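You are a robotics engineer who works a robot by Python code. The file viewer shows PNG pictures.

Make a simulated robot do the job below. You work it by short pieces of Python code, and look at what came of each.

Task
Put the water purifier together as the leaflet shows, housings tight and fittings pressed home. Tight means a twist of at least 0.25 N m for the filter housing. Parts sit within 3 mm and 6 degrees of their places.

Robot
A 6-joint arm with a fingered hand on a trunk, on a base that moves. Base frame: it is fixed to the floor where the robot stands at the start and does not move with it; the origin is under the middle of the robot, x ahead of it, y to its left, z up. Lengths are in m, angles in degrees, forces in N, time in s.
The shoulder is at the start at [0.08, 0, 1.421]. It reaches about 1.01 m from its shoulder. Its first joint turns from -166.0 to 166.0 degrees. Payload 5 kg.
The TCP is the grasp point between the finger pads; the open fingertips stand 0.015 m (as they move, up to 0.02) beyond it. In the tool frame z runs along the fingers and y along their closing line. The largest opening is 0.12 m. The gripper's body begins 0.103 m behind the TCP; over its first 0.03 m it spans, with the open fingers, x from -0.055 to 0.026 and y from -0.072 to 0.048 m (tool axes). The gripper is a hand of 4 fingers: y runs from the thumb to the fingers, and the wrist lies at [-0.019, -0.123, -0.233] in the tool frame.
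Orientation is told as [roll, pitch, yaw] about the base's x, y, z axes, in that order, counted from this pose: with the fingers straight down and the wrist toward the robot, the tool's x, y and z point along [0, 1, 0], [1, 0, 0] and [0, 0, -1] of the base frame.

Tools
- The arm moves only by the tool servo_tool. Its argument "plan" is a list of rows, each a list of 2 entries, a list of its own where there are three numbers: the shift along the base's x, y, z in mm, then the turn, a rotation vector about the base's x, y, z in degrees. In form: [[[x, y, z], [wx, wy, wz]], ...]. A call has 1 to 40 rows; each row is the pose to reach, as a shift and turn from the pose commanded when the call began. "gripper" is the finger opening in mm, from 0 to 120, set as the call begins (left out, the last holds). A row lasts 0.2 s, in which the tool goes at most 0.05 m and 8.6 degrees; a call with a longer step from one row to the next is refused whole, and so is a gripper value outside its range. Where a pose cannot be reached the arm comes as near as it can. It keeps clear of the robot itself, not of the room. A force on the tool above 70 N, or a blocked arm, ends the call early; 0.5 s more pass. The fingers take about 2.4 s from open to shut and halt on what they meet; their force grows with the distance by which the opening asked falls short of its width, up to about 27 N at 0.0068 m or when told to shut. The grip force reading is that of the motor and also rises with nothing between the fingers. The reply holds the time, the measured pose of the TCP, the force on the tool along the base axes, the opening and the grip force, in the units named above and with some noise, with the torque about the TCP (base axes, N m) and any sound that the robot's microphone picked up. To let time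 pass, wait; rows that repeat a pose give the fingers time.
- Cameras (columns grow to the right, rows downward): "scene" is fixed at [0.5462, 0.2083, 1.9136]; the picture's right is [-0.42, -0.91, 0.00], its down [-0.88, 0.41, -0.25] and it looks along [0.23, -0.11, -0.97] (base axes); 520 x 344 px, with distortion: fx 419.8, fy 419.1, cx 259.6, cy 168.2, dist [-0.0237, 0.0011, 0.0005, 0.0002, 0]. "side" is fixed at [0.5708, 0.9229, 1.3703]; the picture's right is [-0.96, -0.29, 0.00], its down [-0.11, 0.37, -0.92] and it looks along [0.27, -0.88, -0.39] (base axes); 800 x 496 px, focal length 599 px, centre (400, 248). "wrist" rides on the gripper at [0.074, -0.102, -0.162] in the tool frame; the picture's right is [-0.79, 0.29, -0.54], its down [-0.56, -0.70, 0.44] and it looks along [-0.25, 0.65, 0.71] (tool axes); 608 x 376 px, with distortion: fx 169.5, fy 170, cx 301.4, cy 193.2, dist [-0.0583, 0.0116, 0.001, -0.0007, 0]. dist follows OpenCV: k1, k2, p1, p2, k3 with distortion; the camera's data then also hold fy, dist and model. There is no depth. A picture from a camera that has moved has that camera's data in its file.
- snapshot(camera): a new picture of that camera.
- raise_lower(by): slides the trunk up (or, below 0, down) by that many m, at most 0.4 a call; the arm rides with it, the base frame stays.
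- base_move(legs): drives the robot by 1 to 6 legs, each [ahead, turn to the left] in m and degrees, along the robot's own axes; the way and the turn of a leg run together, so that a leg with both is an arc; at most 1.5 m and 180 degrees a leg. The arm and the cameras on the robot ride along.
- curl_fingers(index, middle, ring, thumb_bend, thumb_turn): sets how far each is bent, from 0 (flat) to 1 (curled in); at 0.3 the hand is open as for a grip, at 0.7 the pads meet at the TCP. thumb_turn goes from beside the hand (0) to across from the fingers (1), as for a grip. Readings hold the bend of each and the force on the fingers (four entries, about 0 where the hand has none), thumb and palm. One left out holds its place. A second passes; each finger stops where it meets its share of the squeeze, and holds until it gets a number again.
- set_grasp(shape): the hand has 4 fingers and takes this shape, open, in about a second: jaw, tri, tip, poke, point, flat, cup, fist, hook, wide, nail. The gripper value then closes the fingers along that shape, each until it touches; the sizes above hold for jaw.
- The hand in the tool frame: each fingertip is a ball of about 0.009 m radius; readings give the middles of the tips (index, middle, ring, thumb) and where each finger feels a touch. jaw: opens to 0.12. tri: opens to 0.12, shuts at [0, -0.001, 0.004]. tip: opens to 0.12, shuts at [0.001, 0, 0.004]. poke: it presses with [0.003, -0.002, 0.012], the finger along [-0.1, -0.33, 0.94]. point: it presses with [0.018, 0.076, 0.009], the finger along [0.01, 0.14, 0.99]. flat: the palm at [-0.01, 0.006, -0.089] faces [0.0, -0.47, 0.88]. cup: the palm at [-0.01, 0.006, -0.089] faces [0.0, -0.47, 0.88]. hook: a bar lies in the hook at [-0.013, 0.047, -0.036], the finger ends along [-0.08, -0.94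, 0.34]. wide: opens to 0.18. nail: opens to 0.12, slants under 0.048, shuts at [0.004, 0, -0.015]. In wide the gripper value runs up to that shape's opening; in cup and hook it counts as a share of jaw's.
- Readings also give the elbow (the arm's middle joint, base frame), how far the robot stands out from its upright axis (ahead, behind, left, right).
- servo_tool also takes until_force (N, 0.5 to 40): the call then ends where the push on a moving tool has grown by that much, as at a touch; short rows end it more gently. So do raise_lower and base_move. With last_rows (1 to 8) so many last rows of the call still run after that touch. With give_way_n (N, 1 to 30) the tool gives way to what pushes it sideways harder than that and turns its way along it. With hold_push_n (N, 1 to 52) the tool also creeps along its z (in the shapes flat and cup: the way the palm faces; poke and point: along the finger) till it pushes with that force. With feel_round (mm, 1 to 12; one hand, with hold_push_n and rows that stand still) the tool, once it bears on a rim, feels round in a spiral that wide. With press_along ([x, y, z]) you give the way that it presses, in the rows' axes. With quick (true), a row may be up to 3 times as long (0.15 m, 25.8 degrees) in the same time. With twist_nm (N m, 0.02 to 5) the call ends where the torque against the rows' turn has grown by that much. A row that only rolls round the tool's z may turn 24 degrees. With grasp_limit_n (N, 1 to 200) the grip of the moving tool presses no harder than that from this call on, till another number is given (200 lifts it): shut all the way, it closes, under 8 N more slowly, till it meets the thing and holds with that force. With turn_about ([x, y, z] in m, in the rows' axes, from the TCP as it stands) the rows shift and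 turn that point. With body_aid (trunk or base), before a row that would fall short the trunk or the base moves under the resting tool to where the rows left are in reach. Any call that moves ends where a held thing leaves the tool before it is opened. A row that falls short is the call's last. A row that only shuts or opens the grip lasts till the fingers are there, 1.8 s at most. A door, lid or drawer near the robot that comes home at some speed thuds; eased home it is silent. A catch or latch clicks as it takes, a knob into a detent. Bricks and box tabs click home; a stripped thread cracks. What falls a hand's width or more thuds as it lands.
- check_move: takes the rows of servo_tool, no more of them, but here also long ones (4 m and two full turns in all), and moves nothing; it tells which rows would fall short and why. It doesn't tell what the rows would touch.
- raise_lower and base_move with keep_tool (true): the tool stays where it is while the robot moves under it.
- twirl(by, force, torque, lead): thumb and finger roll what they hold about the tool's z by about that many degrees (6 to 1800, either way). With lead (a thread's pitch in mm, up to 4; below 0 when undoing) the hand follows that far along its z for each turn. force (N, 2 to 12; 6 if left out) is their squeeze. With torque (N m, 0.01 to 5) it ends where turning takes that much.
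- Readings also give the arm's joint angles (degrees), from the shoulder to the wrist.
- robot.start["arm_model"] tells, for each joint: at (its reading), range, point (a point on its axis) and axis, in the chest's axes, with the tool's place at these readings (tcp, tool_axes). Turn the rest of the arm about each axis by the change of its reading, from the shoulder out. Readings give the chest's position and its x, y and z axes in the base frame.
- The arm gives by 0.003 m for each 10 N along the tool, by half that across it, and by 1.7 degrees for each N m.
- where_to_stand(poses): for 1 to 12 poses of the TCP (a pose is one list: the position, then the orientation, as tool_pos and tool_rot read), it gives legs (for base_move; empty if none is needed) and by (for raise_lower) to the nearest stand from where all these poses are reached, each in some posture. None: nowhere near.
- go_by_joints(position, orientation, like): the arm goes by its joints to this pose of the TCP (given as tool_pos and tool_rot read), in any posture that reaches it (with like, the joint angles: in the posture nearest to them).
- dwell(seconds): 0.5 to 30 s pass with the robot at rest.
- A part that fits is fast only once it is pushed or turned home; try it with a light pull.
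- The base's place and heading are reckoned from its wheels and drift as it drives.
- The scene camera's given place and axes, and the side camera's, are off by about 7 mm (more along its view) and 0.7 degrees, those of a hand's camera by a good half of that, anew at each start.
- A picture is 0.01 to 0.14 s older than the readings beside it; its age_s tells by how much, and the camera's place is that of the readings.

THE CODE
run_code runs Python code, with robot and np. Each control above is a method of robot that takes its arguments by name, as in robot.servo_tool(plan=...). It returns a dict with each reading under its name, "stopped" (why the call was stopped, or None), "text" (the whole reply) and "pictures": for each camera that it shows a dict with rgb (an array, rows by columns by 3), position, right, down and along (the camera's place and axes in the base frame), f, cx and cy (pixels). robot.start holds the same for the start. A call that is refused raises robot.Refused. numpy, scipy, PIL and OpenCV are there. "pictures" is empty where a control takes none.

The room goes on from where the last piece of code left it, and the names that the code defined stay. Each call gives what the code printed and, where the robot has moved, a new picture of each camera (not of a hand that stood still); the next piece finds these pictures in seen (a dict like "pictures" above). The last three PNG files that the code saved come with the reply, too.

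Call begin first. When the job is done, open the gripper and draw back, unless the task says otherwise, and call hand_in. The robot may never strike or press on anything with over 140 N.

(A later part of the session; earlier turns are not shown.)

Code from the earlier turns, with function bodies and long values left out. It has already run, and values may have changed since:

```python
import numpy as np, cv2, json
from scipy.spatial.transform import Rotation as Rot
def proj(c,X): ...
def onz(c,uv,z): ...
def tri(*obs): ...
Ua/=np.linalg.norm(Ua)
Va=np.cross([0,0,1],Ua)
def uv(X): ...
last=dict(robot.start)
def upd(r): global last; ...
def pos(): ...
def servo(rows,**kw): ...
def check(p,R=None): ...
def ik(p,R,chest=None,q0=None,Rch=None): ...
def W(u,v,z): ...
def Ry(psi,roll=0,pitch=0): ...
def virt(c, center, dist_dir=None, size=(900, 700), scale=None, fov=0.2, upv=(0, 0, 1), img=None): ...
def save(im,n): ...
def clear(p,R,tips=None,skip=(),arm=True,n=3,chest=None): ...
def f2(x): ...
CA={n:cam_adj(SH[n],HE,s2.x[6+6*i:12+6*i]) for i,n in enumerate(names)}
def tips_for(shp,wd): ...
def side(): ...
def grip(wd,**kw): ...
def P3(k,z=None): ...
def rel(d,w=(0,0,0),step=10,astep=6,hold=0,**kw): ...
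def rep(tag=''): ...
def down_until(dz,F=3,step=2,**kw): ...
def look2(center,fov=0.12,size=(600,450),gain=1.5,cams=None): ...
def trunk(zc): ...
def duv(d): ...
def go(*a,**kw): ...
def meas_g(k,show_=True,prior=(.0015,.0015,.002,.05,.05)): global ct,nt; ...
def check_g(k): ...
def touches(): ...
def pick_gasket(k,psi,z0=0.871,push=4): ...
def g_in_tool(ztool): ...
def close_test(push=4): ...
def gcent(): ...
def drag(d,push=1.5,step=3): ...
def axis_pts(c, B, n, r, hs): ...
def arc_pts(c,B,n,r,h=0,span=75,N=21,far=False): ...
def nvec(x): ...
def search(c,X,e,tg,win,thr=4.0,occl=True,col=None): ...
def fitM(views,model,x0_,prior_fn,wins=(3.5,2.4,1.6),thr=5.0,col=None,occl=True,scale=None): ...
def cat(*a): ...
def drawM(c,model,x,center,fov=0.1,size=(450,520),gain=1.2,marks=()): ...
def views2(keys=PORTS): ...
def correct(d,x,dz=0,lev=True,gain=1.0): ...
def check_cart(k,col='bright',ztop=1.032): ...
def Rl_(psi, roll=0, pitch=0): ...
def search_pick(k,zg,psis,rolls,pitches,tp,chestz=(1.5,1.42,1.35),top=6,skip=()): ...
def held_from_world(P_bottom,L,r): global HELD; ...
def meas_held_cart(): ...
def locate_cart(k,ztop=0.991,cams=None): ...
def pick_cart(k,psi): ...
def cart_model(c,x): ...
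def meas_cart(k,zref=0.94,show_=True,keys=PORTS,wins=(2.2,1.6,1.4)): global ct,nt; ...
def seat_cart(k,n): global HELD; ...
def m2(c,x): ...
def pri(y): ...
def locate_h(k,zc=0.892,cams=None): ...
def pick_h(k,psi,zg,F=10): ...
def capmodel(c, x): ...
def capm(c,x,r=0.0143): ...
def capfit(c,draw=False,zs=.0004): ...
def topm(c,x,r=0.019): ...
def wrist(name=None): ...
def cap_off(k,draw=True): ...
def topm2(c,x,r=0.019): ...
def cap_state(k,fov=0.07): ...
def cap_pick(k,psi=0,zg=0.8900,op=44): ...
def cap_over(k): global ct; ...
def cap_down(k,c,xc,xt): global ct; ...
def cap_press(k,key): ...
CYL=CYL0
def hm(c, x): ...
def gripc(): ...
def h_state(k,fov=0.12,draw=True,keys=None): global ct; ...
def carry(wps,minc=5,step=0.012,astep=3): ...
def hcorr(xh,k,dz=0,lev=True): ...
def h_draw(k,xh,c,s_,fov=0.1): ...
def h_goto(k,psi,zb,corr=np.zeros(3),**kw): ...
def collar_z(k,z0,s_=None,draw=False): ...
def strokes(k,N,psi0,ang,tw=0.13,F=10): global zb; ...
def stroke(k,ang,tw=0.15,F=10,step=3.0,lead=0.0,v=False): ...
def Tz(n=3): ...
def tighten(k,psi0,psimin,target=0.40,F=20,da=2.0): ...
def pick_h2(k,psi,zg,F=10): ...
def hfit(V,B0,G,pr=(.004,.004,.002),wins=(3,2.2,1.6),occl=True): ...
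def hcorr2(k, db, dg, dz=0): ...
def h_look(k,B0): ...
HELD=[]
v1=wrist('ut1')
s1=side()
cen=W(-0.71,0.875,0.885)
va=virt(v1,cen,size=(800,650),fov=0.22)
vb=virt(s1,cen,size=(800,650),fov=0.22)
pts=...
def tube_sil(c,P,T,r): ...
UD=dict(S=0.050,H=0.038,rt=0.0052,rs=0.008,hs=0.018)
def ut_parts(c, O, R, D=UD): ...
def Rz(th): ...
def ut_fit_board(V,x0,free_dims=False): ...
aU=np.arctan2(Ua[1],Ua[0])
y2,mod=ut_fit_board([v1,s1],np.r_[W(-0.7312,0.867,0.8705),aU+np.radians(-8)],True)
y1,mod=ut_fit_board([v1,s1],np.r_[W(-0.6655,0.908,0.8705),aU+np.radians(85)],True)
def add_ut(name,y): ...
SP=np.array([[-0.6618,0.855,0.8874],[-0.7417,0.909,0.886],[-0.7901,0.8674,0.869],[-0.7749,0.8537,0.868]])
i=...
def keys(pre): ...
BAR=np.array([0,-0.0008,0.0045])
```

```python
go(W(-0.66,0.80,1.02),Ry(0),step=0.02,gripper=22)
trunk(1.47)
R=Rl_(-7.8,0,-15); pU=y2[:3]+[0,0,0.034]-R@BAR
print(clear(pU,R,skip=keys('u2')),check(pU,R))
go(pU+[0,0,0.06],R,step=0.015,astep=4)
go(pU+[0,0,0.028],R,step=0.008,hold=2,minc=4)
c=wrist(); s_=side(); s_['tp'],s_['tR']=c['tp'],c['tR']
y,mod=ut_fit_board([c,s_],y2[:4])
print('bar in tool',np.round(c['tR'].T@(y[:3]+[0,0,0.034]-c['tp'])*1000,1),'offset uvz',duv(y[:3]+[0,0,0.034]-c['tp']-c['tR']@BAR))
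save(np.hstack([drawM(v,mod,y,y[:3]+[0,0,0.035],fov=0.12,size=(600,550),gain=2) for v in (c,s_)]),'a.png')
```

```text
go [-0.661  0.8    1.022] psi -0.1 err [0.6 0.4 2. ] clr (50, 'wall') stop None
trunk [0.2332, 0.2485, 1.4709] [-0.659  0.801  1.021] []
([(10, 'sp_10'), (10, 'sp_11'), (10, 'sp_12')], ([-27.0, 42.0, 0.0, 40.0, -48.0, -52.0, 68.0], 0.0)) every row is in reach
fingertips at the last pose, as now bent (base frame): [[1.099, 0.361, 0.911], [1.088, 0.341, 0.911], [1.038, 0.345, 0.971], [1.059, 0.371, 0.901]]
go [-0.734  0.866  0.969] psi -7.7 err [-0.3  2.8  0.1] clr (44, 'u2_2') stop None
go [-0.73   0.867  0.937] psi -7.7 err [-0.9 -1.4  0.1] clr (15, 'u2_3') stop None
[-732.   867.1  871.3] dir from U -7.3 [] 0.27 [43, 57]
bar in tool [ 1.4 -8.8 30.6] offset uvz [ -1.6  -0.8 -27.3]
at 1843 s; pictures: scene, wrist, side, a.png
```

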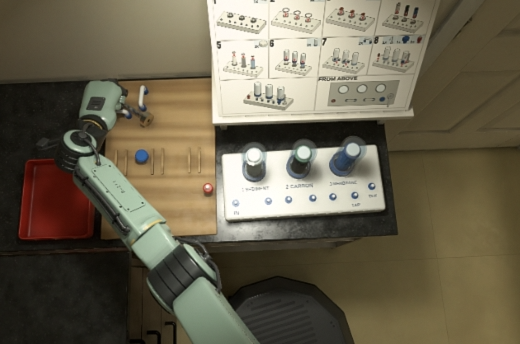

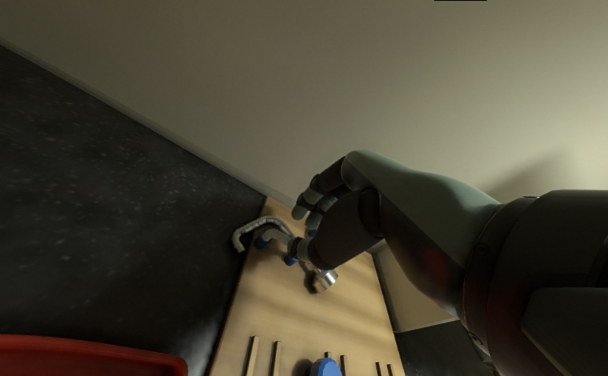

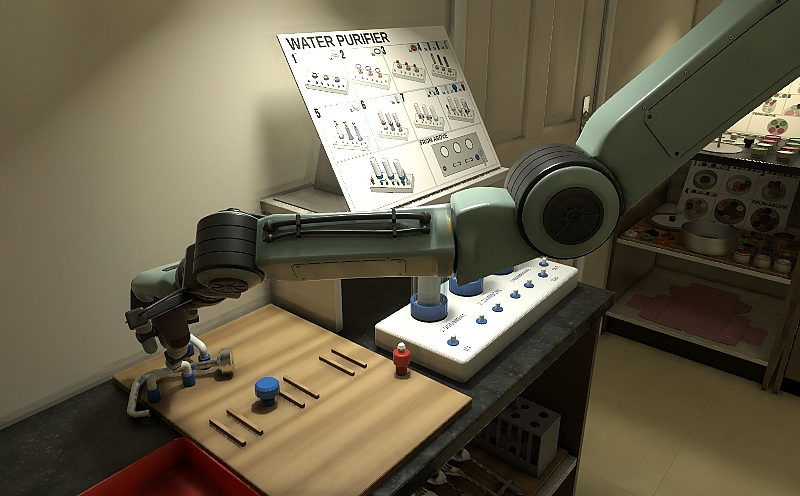

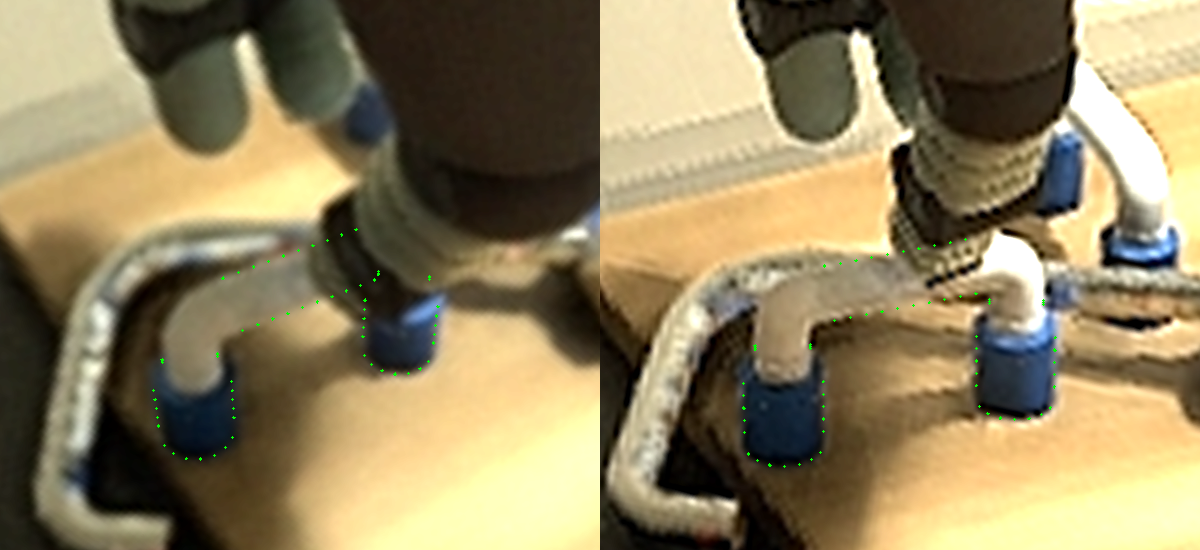

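```python
d=y[:3]+[0,0,0.034]-c['tp']-c['tR']@BAR
r=rel(d*1000,step=3,until_force=2,hold=1); print(r['stopped']); rep()
c=wrist(); s_=side(); s_['tp'],s_['tR']=c['tp'],c['tR']
y,mod=ut_fit_board([c,s_],y); d=y[:3]+[0,0,0.034]-c['tp']-c['tR']@BAR; print(duv(d))
im1=np.hstack([drawM(v,mod,y,y[:3]+[0,0,0.025],fov=0.1,size=(600,450),gain=2) for v in (c,s_)])
if np.linalg.norm(d)<0.003:
    grip(0,grasp_limit_n=5); rep(); print(last['fingertips'])
c=wrist(); s_=side(); s_['tp'],s_['tR']=c['tp'],c['tR']
save(np.vstack([im1,np.hstack([drawM(v,mod,y,y[:3]+[0,0,0.025],fov=0.1,size=(600,450),gain=2) for v in (c,s_)])]),'a.png')
```

```text
None
 uvz [-0.733, 0.869, 0.91] psi -7.7 rp [0.1, -15.0] F [0.3, 0.9, -0.7] T [0.03, 0.0, 0.0] w 0.0231 g 0.0 ff [0.0, 0.0, 0.0, 0.0, 0.0, 0.0] []
[-732.   867.7  871.2] dir from U -7.6 [] 0.27 [35, 49]
[ 0.9 -0.6  0.1]
 uvz [-0.733, 0.868, 0.909] psi -7.7 rp [0.1, -15.0] F [0.03, -0.17, -0.02] T [0.0, -0.02, 0.0] w 0.0102 g 5.0 ff [1.9, 1.4, 0.0, 0.0, 3.4, 0.0] ['touch: [[0.0108, 0.0063, 0.0045], [-0.0116, 0.0051, 0.0044], -, [-0.0003, -0.0057, 0.0048]]']
[[0.0112, 0.0135, 0.0045], [-0.0128, 0.0131, 0.0039], [-0.0333, -0.0078, -0.0683], [-0.0004, -0.0136, 0.0023]]
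at 1847 s; pictures: scene, wrist, side, a.png
```

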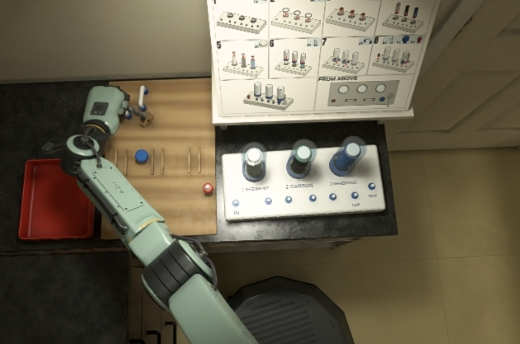

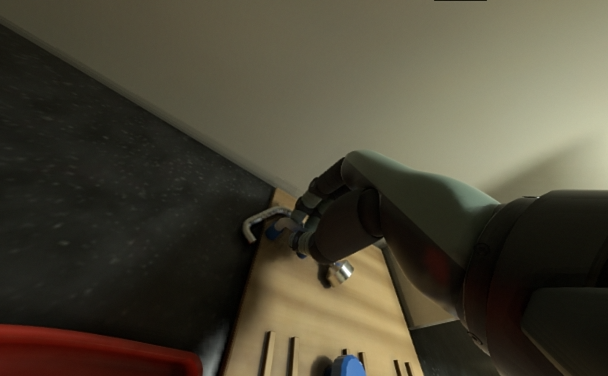

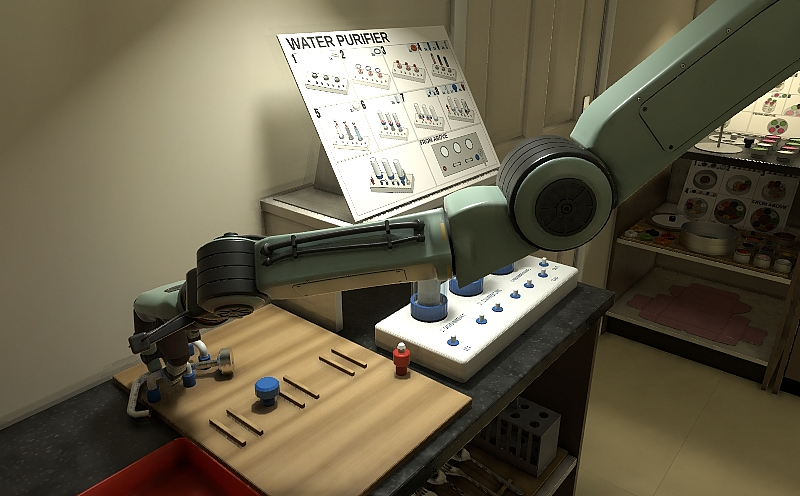

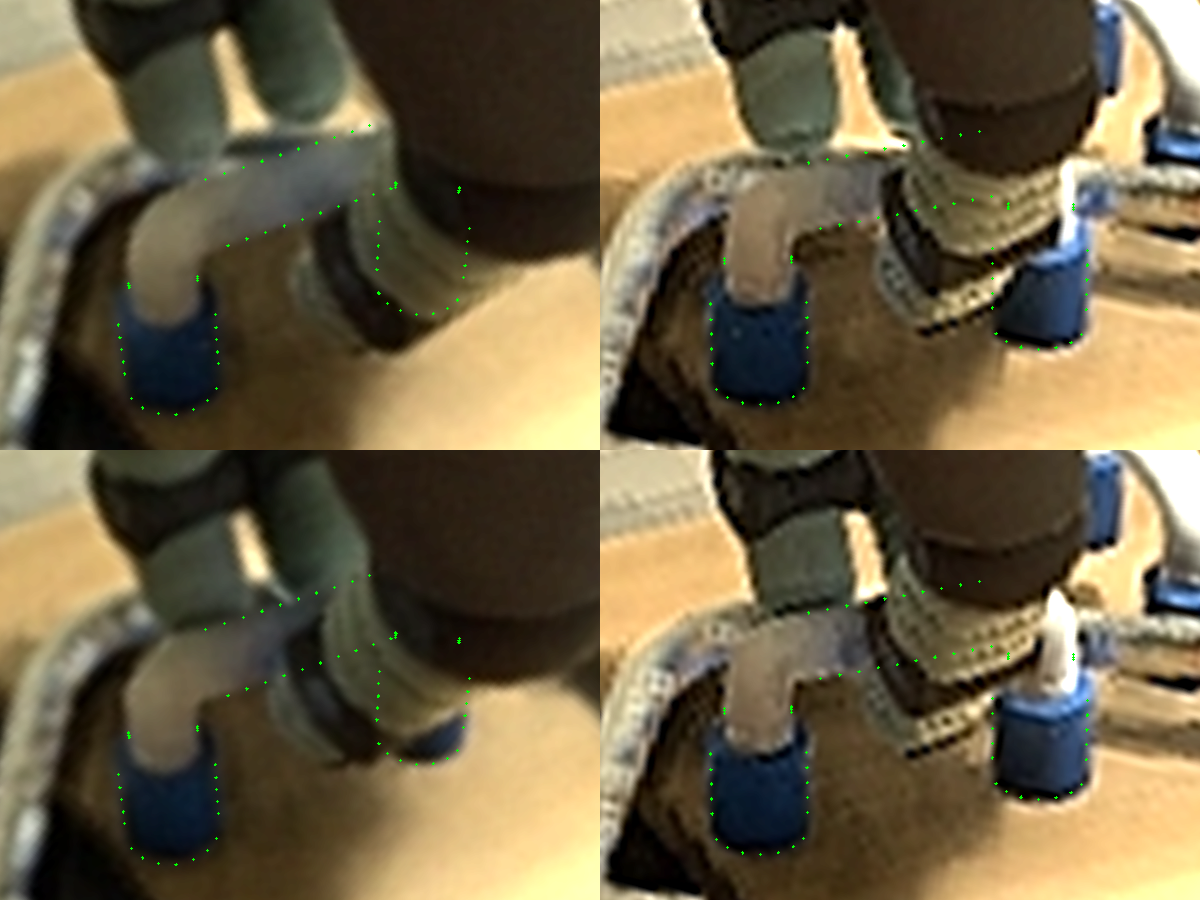

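```python
grip(0,grasp_limit_n=10); rep()
OT=c['tR'].T@(y[:3]-c['tp']); RT=c['tR'].T@Rz(y[3]); print(OT,RT)
for k in keys('u2'): del CYL[k]
def held_ut():
    global HELD
    HELD=[(*(OT+RT@np.array([sx*0.025,0,z])),0.008) for sx in (-1,1) for z in (0.008,0.02,0.032)]
rel(-1.5*Va+[0,0,6],step=1.5); rel(-6*Va+[0,0,44],step=5); held_ut(); rep()
go(W(-0.66,0.72,1.02),Rl_(0,0,-15),step=0.015,astep=3)
trunk(1.55)
PC={'A':0.5*(P3('p1',0.905)+P3('p2',0.905)),'B':0.5*(P3('p3',0.905)+P3('p4',0.905))}
Rw=Rz(aU)@RT.T
pB=PC['B']+[0,0,0.03]-Rw@OT
carry([(W(-0.53,0.58,1.02),Rw),(pB-0.03*Va+[0,0,0.03],Rw),(pB,Rw)],step=0.015,astep=3)
servo([[[0,0,0],[0,0,0]]]*2)
c,s_=views2(); save(look2(PC['B']+[0,0,0.03],fov=0.12,cams=(c,s_),size=(650,600),gain=1.3),'a.png')
```

```text
uvz [-0.733, 0.868, 0.91] psi -7.7 rp [0.1, -15.0] F [-0.23, -0.05, -0.07] T [-0.03, 0.03, -0.01] w 0.0075 g 10.3 ff [4.7, 4.3, 0.0, 0.1, 8.7, 0.0] ['touch: [[0.0118, 0.0048, 0.0047], [-0.0114, 0.0047, 0.0042], -, [-0.0003, -0.0067, 0.0041]]']
[-0.0009 -0.0099  0.0369] [[-1.      0.0015  0.0017]
 [ 0.0019  0.9659  0.2588]
 [-0.0012  0.2588 -0.9659]]
 uvz [-0.732, 0.859, 0.96] psi -7.7 rp [0.1, -15.1] F [0.0, 0.7, -0.3] T [0.02, 0.01, -0.03] w 0.007 g 10.3 ff [3.9, 4.7, 0.0, 0.0, 8.5, 0.1] ['touch: [[0.0114, 0.0046, 0.0039], [-0.0099, 0.0051, 0.0053], -, [-0.0003, -0.0068, 0.0039]]']
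go [-0.66  0.72  1.02] psi -0.2 err [-0.1 -0.1  0. ] clr (32, 'sp_foot') stop None
trunk [0.2337, 0.2468, 1.5493] [-0.66   0.721  1.021] ['touch: [[0.0128, 0.0053, 0.0037], [-0.0117, 0.0042, 0.006], -, [-0.0006, -0.0063, 0.0043]]']
[-0.53   0.579  1.02 ] 0.0082 [3.9, 5.1, 0.0, 0.0, 8.9, 0.1] []
Traceback (most recent call last):
  File "code189", line 13, in <module>
    carry([(W(-0.53,0.58,1.02),Rw),(pB-0.03*Va+[0,0,0.03],Rw),(pB,Rw)],step=0.015,astep=3)
    ~~~~~^^^^^^^^^^^^^^^^^^^^^^^^^^^^^^^^^^^^^^^^^^^^^^^^^^^^^^^^^^^^^^^^^^^^^^^^^^^^^^^^^
  File "code150", line 8, in carry
    if not t.startswith('every'): raise Exception(t)
                                  ^^^^^^^^^^^^^^^^^^
Exception: would fall short: row 1, 2, 3, 4, 5, 6, 7 (row 1: the arm would meet the robot's body; short by 0.033 m and 0.0 degrees; the last pose is in reach with the trunk moved by -0.05 m; with body_aid the robot looks for a place from which the rows are in reach)
fingertips at the last pose, as now bent (base frame): [[0.63, -0.003, 1.002], [0.622, -0.024, 1.001], [0.578, -0.031, 1.077], [0.603, -0.005, 0.997]]
at 1859 s; pictures: scene, wrist, side
```

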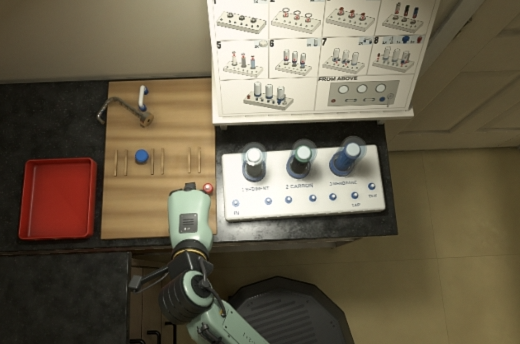

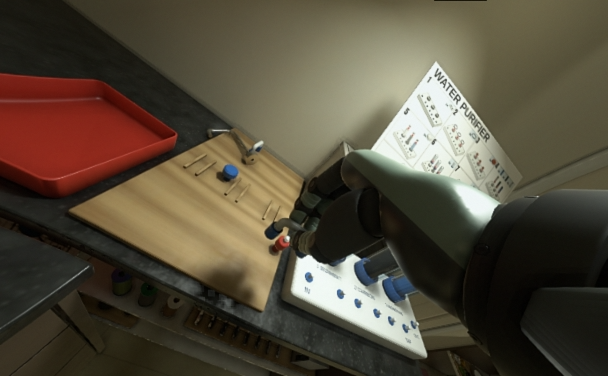

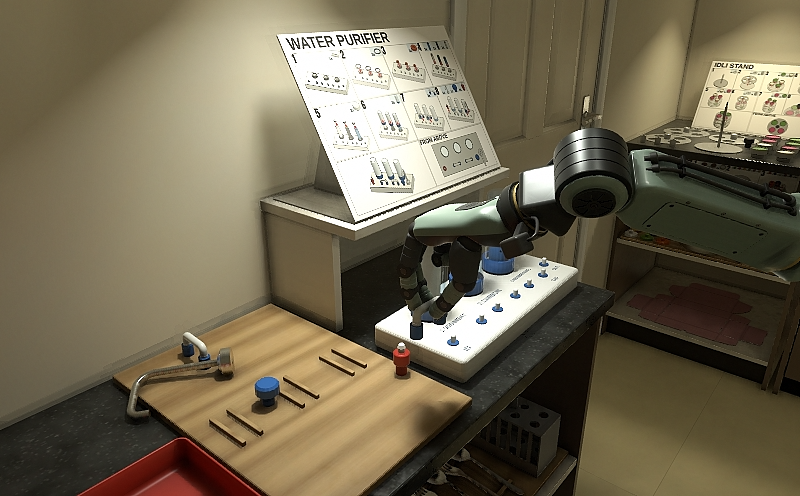

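```python
trunk(1.45)
for p in (pB-0.015*Va+[0,0,0.03],pB,pB-[0,0,0.032],PC['A']-Rw@OT-[0,0,0.002]):
    print(check(p,Rw).split('\n')[0],clear(p,Rw))
print(last['elbow'],uv(last['elbow']))
```

```text
trunk [0.2324, 0.2462, 1.4506] [-0.531  0.579  1.02 ] ['touch: [[0.0119, 0.0061, 0.0039], [-0.0105, 0.0054, 0.0045], -, [0.0003, -0.0055, 0.004]]']
would fall short: row 2, 3, 4, 5, 6, 7 (row 2: the arm would meet the robot's body; short by 0.014 m and 0.0 degrees; another posture of the arm reaches the last pose; with body_aid the robot looks for a place from which the rows are in reach) ([(30, 'cb'), (40, 'cg'), (50, 'pin_p3')], ([46.0, -14.0, 0.0, 137.0, 26.0, -77.0, -28.0], 0.0))
would fall short: row 2, 3, 4, 5, 6, 7 (row 2: the arm would meet the robot's body; short by 0.014 m and 0.0 degrees; another posture of the arm reaches the last pose; with body_aid the robot looks for a place from which the rows are in reach) ([(16, 'cb'), (19, 'pin_p3'), (19, 'pin_p4')], ([44.0, -14.0, 0.0, 131.0, 25.0, -71.0, -29.0], 0.0))
would fall short: row 2, 3, 4, 5, 6, 7 (row 2: the arm would meet the robot's body; short by 0.025 m and 0.0 degrees; another posture of the arm reaches the last pose; with body_aid the robot looks for a place from which the rows are in reach) ([(-8, 'pin_p3'), (-8, 'pin_p4'), (-2, 'pbase')], ([44.0, -16.0, 0.0, 127.0, 27.0, -66.0, -32.0], 0.0))
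would fall short: row 2, 3, 4, 5 (row 2: the arm would meet the robot's body; short by 0.019 m and 0.0 degrees; the last pose is in reach with the trunk moved by -0.1 m; with body_aid the robot looks for a place from which the rows are in reach) ([(-8, 'pin_p1'), (-8, 'pin_p2'), (-2, 'pbase')], ([19.0, -21.0, 0.0, 131.0, 6.0, -58.0, -7.0], 0.0))
[0.2819, 0.2248, 1.0452] [-0.313  0.179  1.045]
at 1861 s; pictures: scene, wrist, side
```

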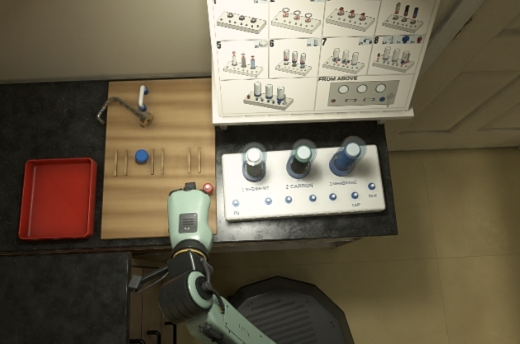

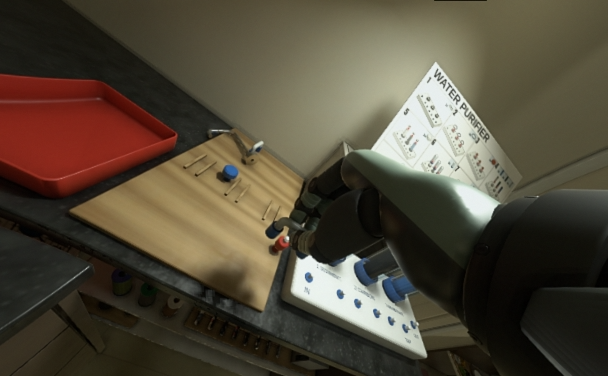

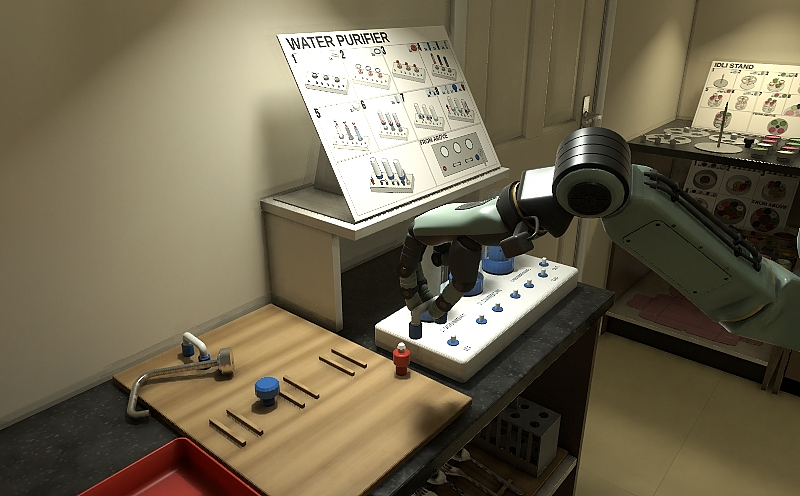

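```python
print(last['joint angles'])
for cz in (1.40,1.35,1.30,1.25,1.2):
    print(cz,[ (ik(p,Rw,chest=[0.233,0.247,cz])[0][[1,3,5]].tolist(),ik(p,Rw,chest=[0.233,0.247,cz])[1]) for p in (pos(),W(-0.33,0.59,1.0),pB,pB-[0,0,0.032],PC['A']-Rw@OT)])
print(robot.where_to_stand(poses=[list(p)+list(last['tool_rot']) for p in (pB,pB-[0,0,0.032],PC['A']-Rw@OT,W(-0.33,0.59,1.0),pos())])['text'])
```

```text
[-29.0, -9.7, 0.0, 136.3, -31.9, -84.3, 32.9]
1.4 [([-5.0, 142.0, -93.0], 0.0), ([-16.0, 147.0, -80.0], 0.0), ([-10.0, 137.0, -80.0], 0.0), ([-13.0, 134.0, -75.0], 0.0), ([-18.0, 138.0, -68.0], 0.0)]
1.35 [([2.0, 146.0, -102.0], 0.0), ([-0.0, 147.0, -104.0], 0.223), ([-5.0, 143.0, -90.0], 0.0), ([-9.0, 140.0, -84.0], 0.0), ([-14.0, 144.0, -79.0], 0.0)]
1.3 [([13.0, 147.0, -115.0], 0.07), ([9.0, 147.0, -115.0], 0.333), ([2.0, 147.0, -101.0], 0.012), ([-3.0, 145.0, -94.0], 0.0), ([-3.0, 147.0, -97.0], 0.133)]
1.25 [([19.0, 147.0, -115.0], 0.176), ([15.0, 147.0, -115.0], 0.572), ([14.0, 147.0, -115.0], 0.1), ([6.0, 147.0, -106.0], 0.051), ([10.0, 147.0, -115.0], 0.253)]
1.2 [([25.0, 147.0, -115.0], 0.26), ([22.0, 147.0, -115.0], 0.653), ([19.0, 147.0, -115.0], 0.199), ([16.0, 147.0, -115.0], 0.131), ([15.0, 147.0, -115.0], 0.501)]
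legs: [[0.0, -90.0], [-0.075, 0.0], [0.0, 90.0]]
by: 0.0
at 1861 s; pictures: scene, wrist, side
```

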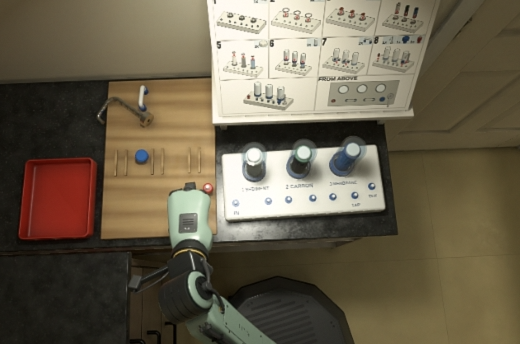

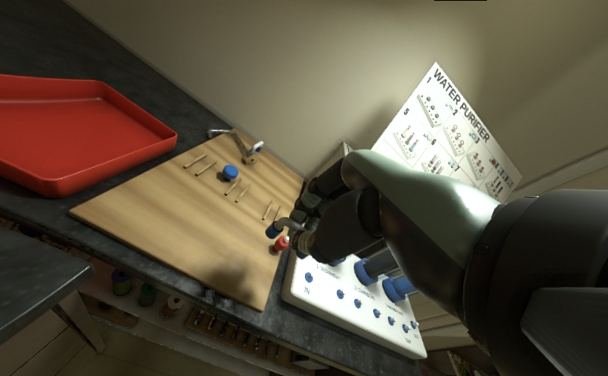

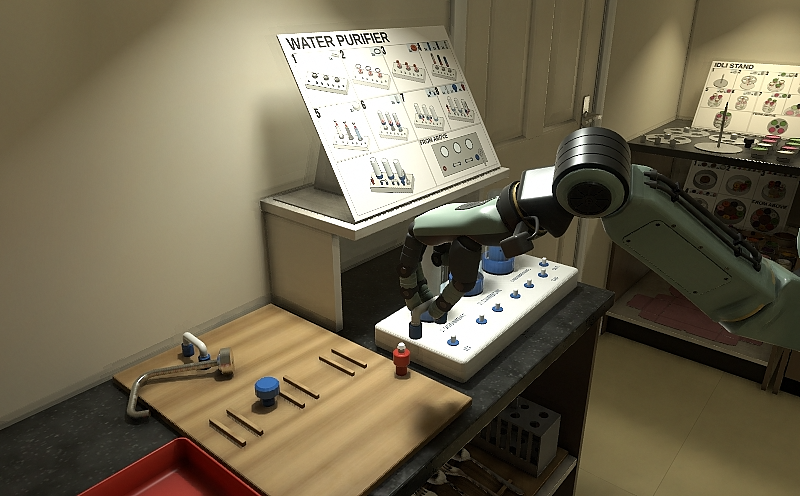

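```python
O2=W(-0.590,0.655,0.8705)
p=O2-Rw@OT
print(check(p,Rw).split('\n')[0],clear(p+[0,0,0.01],Rw))
go(p+[0,0,0.06],Rw,step=0.012); go(p+[0,0,0.012],Rw,step=0.008,hold=2)
c=wrist(); s_=side(); s_['tp'],s_['tR']=c['tp'],c['tR']
def ut_mod(c,y): return ut_parts(c,y[:3],Rot.from_rotvec(y[3:6]).as_matrix()@Rz(aU))
def ut_held(c,s_,draw=True,fov=0.1,pr=(.002,.002,.002,.04,.04,.04),wins=(2.4,1.8,1.5),gain=1.6):
    O=c['tp']+c['tR']@OT; R=c['tR']@RT; y0=np.r_[O,Rot.from_matrix(R@Rz(aU).T).as_rotvec()]
    y,e,n=fitM([c,s_],ut_mod,y0,lambda y:(y-y0)/np.array(pr),wins=wins,scale=[.001]*3+[.03]*3)
    print(' tube',np.round(np.r_[y[:3]@Ua,y[:3]@Va,y[2]]*1000,1),'rot uvz',np.round(np.degrees([y[3:]@Ua,y[3:]@Va,y[5]]),1),'moved',duv(y[:3]-O),e,n)
    if draw: save(np.hstack([drawM(v,ut_mod,y,y[:3]+[0,0,0.012],fov=fov,size=(650,550),gain=gain) for v in (c,s_)]),'a.png')
    return y
y=ut_held(c,s_)
```

```text
every row is in reach ([(11, 'board'), (19, 'counter'), (35, 'raild')], ([-28.0, -2.0, 0.0, 110.0, -34.0, -68.0, 42.0], 0.0))
go [-0.59   0.657  0.97 ] psi 0.3 err [ 0.9 -1.7  0.9] clr (45, 'red') stop None
go [-0.591  0.655  0.918] psi -0.3 err [ 0.   0.5 -2.4] clr (13, 'board') stop None
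 tube [-590.4  653.9  880.3] rot uvz [-1.4 -1.6 -2. ] moved [ 0.7 -0.7 -0.4] 0.27 [33, 39]
at 1865 s; pictures: scene, wrist, side, a.png
```

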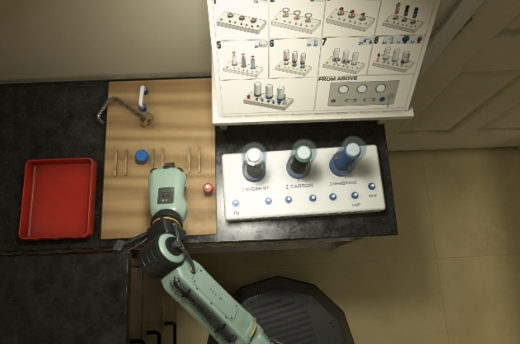

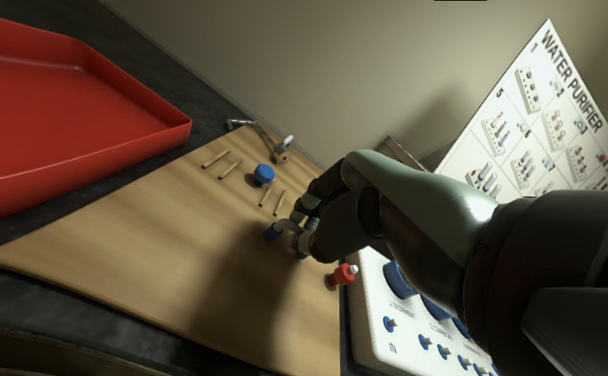

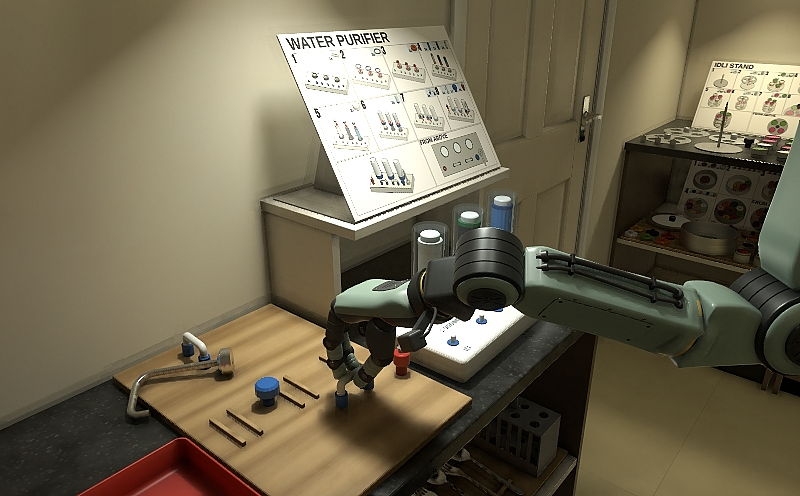

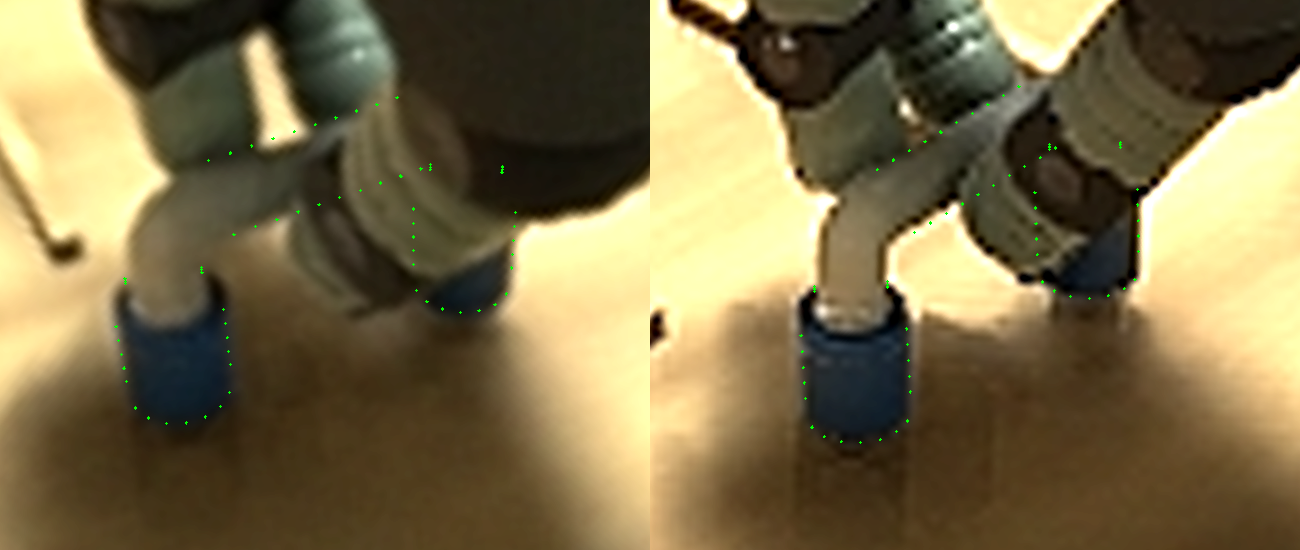

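```python
r=down_until(13,F=1.8,step=1); print(r['stopped']); rep()
grip(15); grip(24); HELD=[]; rel([0,0,8],step=2); rel([0,0,40],step=6,hold=2)
c=wrist(); s_=side(); y2,mod=ut_fit_board([c,s_],np.r_[O2,aU]); add_ut('u2',y2)
save(np.hstack([drawM(v,mod,y2,y2[:3]+[0,0,0.025],fov=0.1,size=(600,450),gain=1.6) for v in (c,s_)]),'a.png')
res=[]
for shp,rolls in (('tri',(0,5,10)),('tip',(0,15,30,45,60))):
  tp_=tips_for(shp,22)
  for psi in (83.9,-96.1):
    for roll in rolls:
      for pitch in (-30,-15,0,10,20,30,40):
        R=Rl_(psi,roll if psi>0 else -roll,pitch); p=y1[:3]-0.004*Va+[0,0,0.034]-R@BAR
        o=clear(p,R,tips=tp_,skip=keys('u1'),arm=False,n=1)[0][0]
        if o[0]<3: continue
        for cz in (1.5,1.42,1.35,1.28,1.2):
            o,(q,e)=clear(p,R,tips=tp_,skip=keys('u1'),chest=[0.233,0.247,cz],n=2)
            if e<0.003 and o[0][0]>2: res.append((shp,psi,roll,pitch,cz,o,q)); break
for r in res: print(r)
```

```text
stopped in row 13: the force on the tool changed by as much as was asked; the commanded pose now lies on the row's line, as far along as the tool got
 uvz [-0.59, 0.656, 0.909] psi -0.3 rp [0.4, -15.1] F [-0.5, 0.7, 1.0] T [0.0, -0.03, 0.01] w 0.0071 g 9.8 ff [4.5, 4.7, 0.1, 0.0, 8.9, 0.1] ['touch: [[0.0117, 0.0056, 0.0045], [-0.0119, 0.0049, 0.0052], -, [-0.0012, -0.0067, 0.004]]', "stopped in row 13: the force on the tool changed by as much as was asked; the commanded pose now lies on the row's line, as far along as the tool got"]
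[-590.3  654.   871.1] dir from U -1.4 [] 0.11 [58, 65]
('tri', 83.9, 5, 10, 1.28, [(7, 'sp_7'), (8, 'sp_6')], [-7.0, 68.0, 0.0, 27.0, 22.0, -79.0, -66.0])
('tri', 83.9, 10, 10, 1.35, [(7, 'sp_7'), (7, 'sp_8')], [-8.0, 61.0, 0.0, 32.0, 21.0, -72.0, -68.0])
('tri', 83.9, 10, 20, 1.28, [(5, 'sp_8'), (6, 'sp_7')], [-11.0, 69.0, 0.0, 28.0, 10.0, -80.0, -62.0])
('tip', 83.9, 15, 0, 1.42, [(10, 'leaf'), (17, 'sp_7')], [-6.0, 52.0, 0.0, 35.0, 32.0, -61.0, -80.0])
('tip', 83.9, 15, 10, 1.42, [(15, 'sp_8'), (15, 'sp_9')], [-9.0, 56.0, 0.0, 28.0, 20.0, -60.0, -72.0])
('tip', 83.9, 15, 20, 1.35, [(13, 'sp_10'), (13, 'sp_9')], [-12.0, 61.0, 0.0, 33.0, 7.0, -72.0, -62.0])
('tip', 83.9, 15, 30, 1.28, [(9, 'sp_10'), (9, 'sp_11')], [-15.0, 72.0, 0.0, 21.0, -3.0, -76.0, -56.0])
('tip', 83.9, 30, 0, 1.5, [(16, 'sp_7'), (16, 'sp_8')], [-8.0, 42.0, 0.0, 37.0, 33.0, -41.0, -91.0])
('tip', 83.9, 30, 10, 1.5, [(14, 'sp_10'), (14, 'sp_8')], [-12.0, 45.0, 0.0, 34.0, 14.0, -41.0, -74.0])
('tip', 83.9, 30, 20, 1.5, [(12, 'sp_10'), (12, 'sp_11')], [-15.0, 54.0, 0.0, 17.0, -3.0, -37.0, -59.0])
('tip', 83.9, 30, 30, 1.42, [(7, 'sp_10'), (7, 'sp_11')], [-18.0, 54.0, 0.0, 32.0, -14.0, -58.0, -50.0])
('tip', 83.9, 45, 0, 1.5, [(13, 'sp_8'), (14, 'sp_7')], [-10.0, 32.0, 0.0, 48.0, 30.0, -30.0, -96.0])
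('tip', 83.9, 45, 10, 1.5, [(12, 'sp_10'), (12, 'sp_8')], [-14.0, 34.0, 0.0, 47.0, 4.0, -31.0, -70.0])
('tip', 83.9, 45, 20, 1.5, [(9, 'sp_10'), (9, 'sp_11')], [-18.0, 39.0, 0.0, 40.0, -19.0, -34.0, -49.0])
('tip', 83.9, 45, 30, 1.42, [(5, 'sp_11'), (6, 'sp_10')], [-22.0, 42.0, 0.0, 48.0, -27.0, -52.0, -43.0])
('tip', 83.9, 60, 0, 1.5, [(7, 'sp_foot'), (10, 'sp_8')], [-12.0, 28.0, 0.0, 49.0, 42.0, -14.0, -116.0])
('tip', 83.9, 60, 10, 1.5, [(4, 'u2_0'), (6, 'sp_foot')], [-17.0, 29.0, 0.0, 47.0, -20.0, -14.0, -53.0])
('tip', 83.9, 60, 20, 1.5, [(5, 'sp_10'), (5, 'sp_foot')], [-21.0, 34.0, 0.0, 39.0, -53.0, -23.0, -19.0])
('tip', 83.9, 60, 30, 1.42, [(3, 'sp_11'), (3, 'sp_12')], [-24.0, 36.0, 0.0, 51.0, -48.0, -43.0, -27.0])
('tip', -96.1, 15, 20, 1.35, [(8, 'wall'), (12, 'sp_foot')], [-18.0, 65.0, 0.0, 22.0, -23.0, -86.0, 131.0])
('tip', -96.1, 15, 30, 1.42, [(8, 'sp_foot'), (13, 'wall')], [-15.0, 56.0, 0.0, 29.0, -15.0, -77.0, 127.0])
('tip', -96.1, 15, 40, 1.42, [(6, 'sp_foot'), (12, 'board')], [-12.0, 48.0, 0.0, 43.0, -5.0, -77.0, 121.0])
('tip', -96.1, 30, 0, 1.2, [(7, 'sp_foot'), (18, 'sp_8')], [-26.0, 76.0, 0.0, 14.0, -46.0, -98.0, 142.0])
('tip', -96.1, 30, 10, 1.35, [(4, 'sp_foot'), (19, 'sp_7')], [-24.0, 60.0, 0.0, 25.0, -40.0, -86.0, 144.0])
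at 1873 s; pictures: scene, wrist, side, a.png
```

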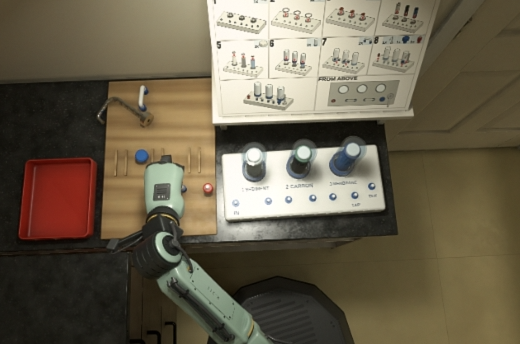

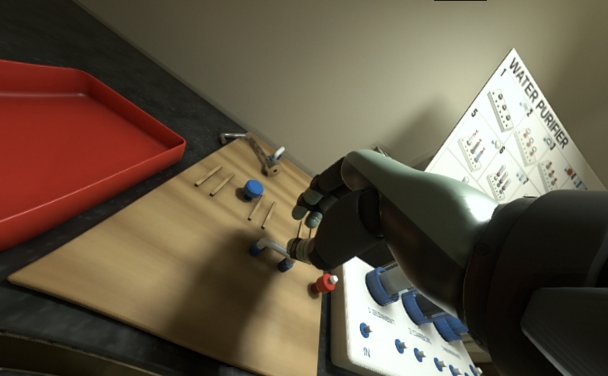

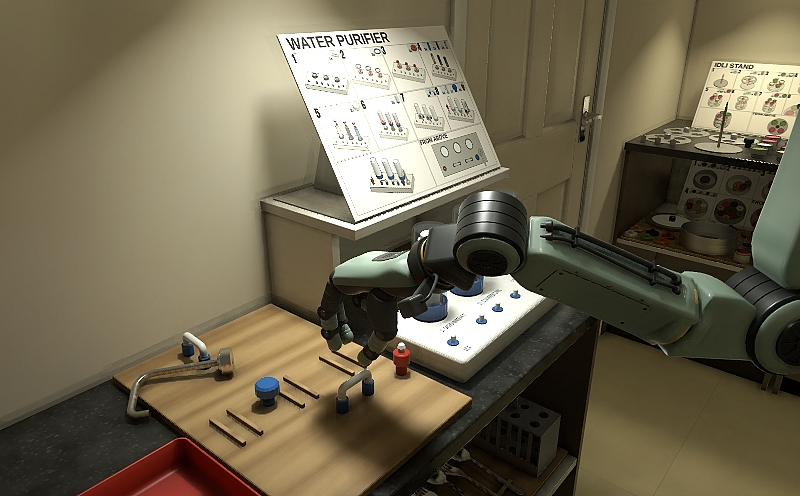

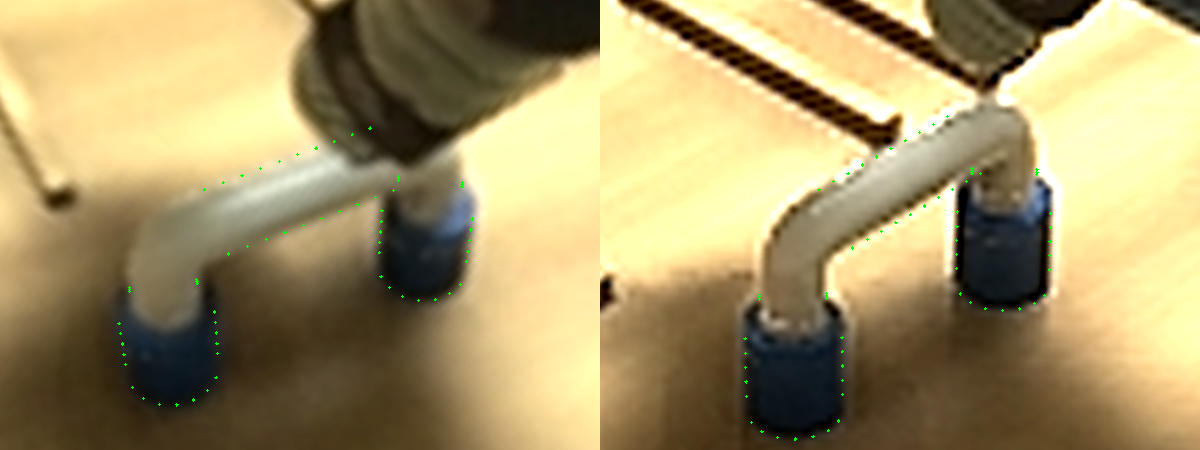

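```python
go(W(-0.64,0.70,1.04),Ry(20),step=0.015,astep=4)
upd(robot.set_grasp(shape='tip')); grip(24); print(last['fingertips'])
trunk(1.47)
R=Rl_(83.9,30,0); BT=np.array([0.0008,-0.0008,0.0043]); pU=y1[:3]+[0,0,0.034]-R@BT
print(clear(pU,R,skip=keys('u1'),n=14))
print(clear(pU+[0,0,0.05],R,n=5),check(pU,R))
go(pU-0.08*Va-0.02*Ua+[0,0,0.09],R,step=0.015,astep=4)
go(pU+[0,0,0.03],R,step=0.01,hold=2,minc=4)
c=wrist(); s_=side(); s_['tp'],s_['tR']=c['tp'],c['tR']
y,mod=ut_fit_board([c,s_],y1[:4])
print('offset uvz',duv(y[:3]+[0,0,0.034]-c['tp']-c['tR']@BT))
save(np.hstack([drawM(v,mod,y,y[:3]+[0,0,0.035],fov=0.12,size=(600,550),gain=2) for v in (c,s_)]),'a.png')
```

```text
go [-0.64  0.7   1.04] psi 19.9 err [ 0.3  0.1 -0.5] clr (33, 'u2_3') stop None
[[0.0022, 0.0184, 0.0039], [-0.0125, -0.0039, -0.0569], [-0.0332, -0.0084, -0.0673], [0.0011, -0.0195, 0.0034]]
trunk [0.2334, 0.2477, 1.4707] [-0.639  0.7    1.038] []
([(18, 'sp_9'), (19, 'sp_10'), (19, 'sp_8'), (20, 'sp_7'), (21, 'sp_11'), (23, 'sp_12'), (23, 'sp_6'), (24, 'board'), (24, 'sp_foot'), (26, 'sp_13'), (26, 'sp_5'), (27, 'leaf'), (29, 'sp_14'), (29, 'sp_4')], ([-8.0, 41.0, 0.0, 44.0, 30.0, -47.0, -87.0], 0.0))
([(31, 'leaf'), (37, 'wall'), (38, 'u1_2'), (38, 'u1_3'), (38, 'u1_4')], ([-8.0, 40.0, 0.0, 55.0, 26.0, -55.0, -81.0], 0.0)) every row is in reach
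fingertips at the last pose, as now bent (base frame): [[1.1, 0.302, 0.903], [1.071, 0.289, 0.961], [1.082, 0.279, 0.981], [1.08, 0.264, 0.905]]
go [-0.688  0.827  0.997] psi 84.2 err [ 1.3  1.8 -0.8] clr (80, 'sp_foot') stop None
go [-0.665  0.905  0.937] psi 83.9 err [-1.7 -0.2 -0.7] clr (20, 'u1_3') stop None
[-665.4  908.1  869.9] dir from U 83.9 [] 0.26 [55, 56]
offset uvz [ -1.    0.6 -29.7]
at 1887 s; pictures: scene, wrist, side, a.png
```

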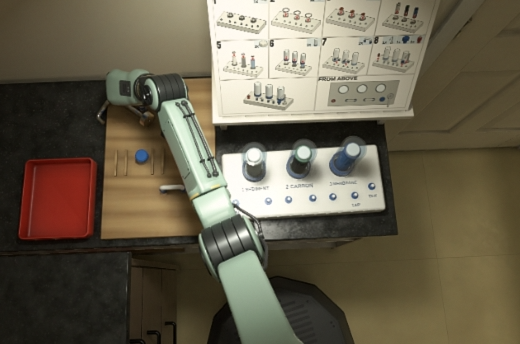

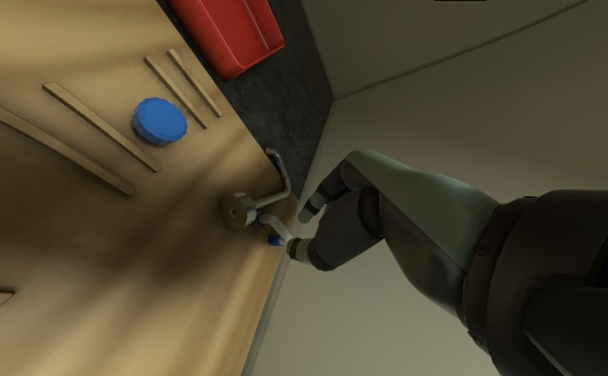

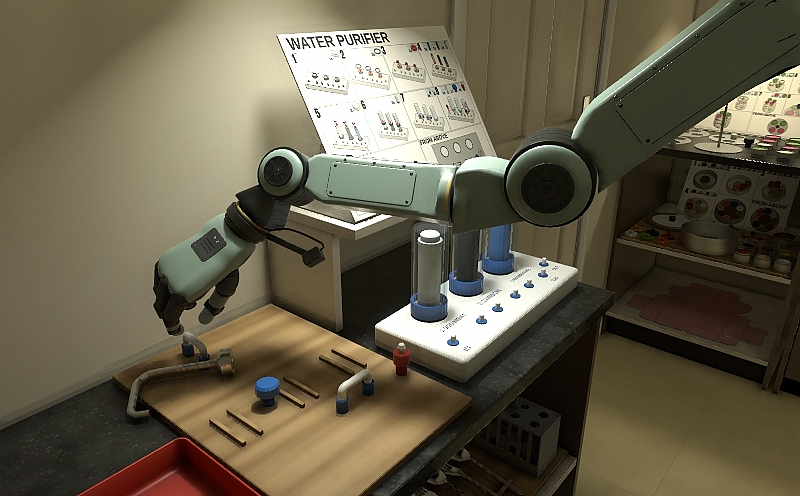

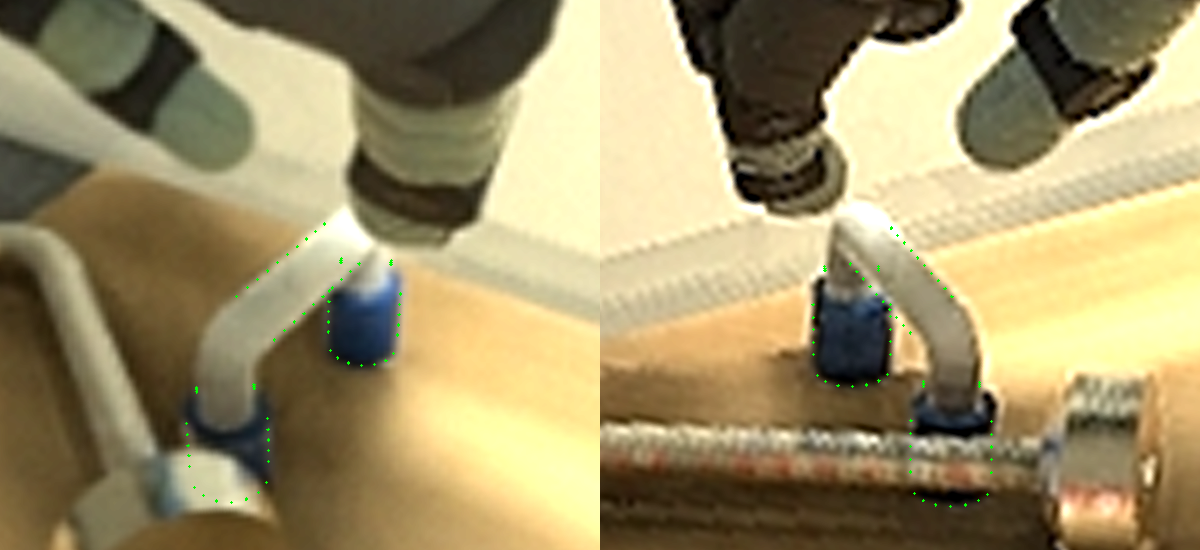

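```python
CA['foot']=c
d=y[:3]+[0,0,0.0342]-c['tp']-c['tR']@BT
r=rel(d*1000,step=3,until_force=2,hold=2); print(r['stopped']); rep()
c=wrist(); s_=side(); s_['tp'],s_['tR']=c['tp'],c['tR']
y,mod=ut_fit_board([c,s_],y); d=y[:3]+[0,0,0.0342]-c['tp']-c['tR']@BT; print(duv(d))
def tipsdraw(v,c,mod,y,cen,fov=0.08,gain=2):
    im=drawM(v,mod,y,cen,fov=fov,size=(600,450),gain=gain); vc=virt(v,cen,size=(600,450),fov=fov)
    for t in np.array(last['fingertips'])[[0,3]]:
        X=c['tp']+c['tR']@t; p=proj(vc,X)[0]; cv2.circle(im,(int(p[0]),int(p[1])),int(0.009*vc['f']/np.linalg.norm(X-v['position'])),(255,0,255),1)
    return im
save(np.hstack([tipsdraw(v,c,mod,y,y[:3]+[0,0,0.028]) for v in (c,s_)]),'a.png')
```

```text
None
 uvz [-0.665, 0.908, 0.91] psi 83.9 rp [-29.7, -0.1] F [-0.05, -0.18, -0.47] T [-0.01, -0.01, -0.03] w 0.0258 g 0.1 ff [0.1, 0.0, 0.2, 0.0, 0.0, 0.1] []
[-664.4  910.1  869.1] dir from U 83.8 [] 0.32 [40, 47]
[-0.1  1.5 -2.5]
at 1889 s; pictures: scene, wrist, side, a.png
```

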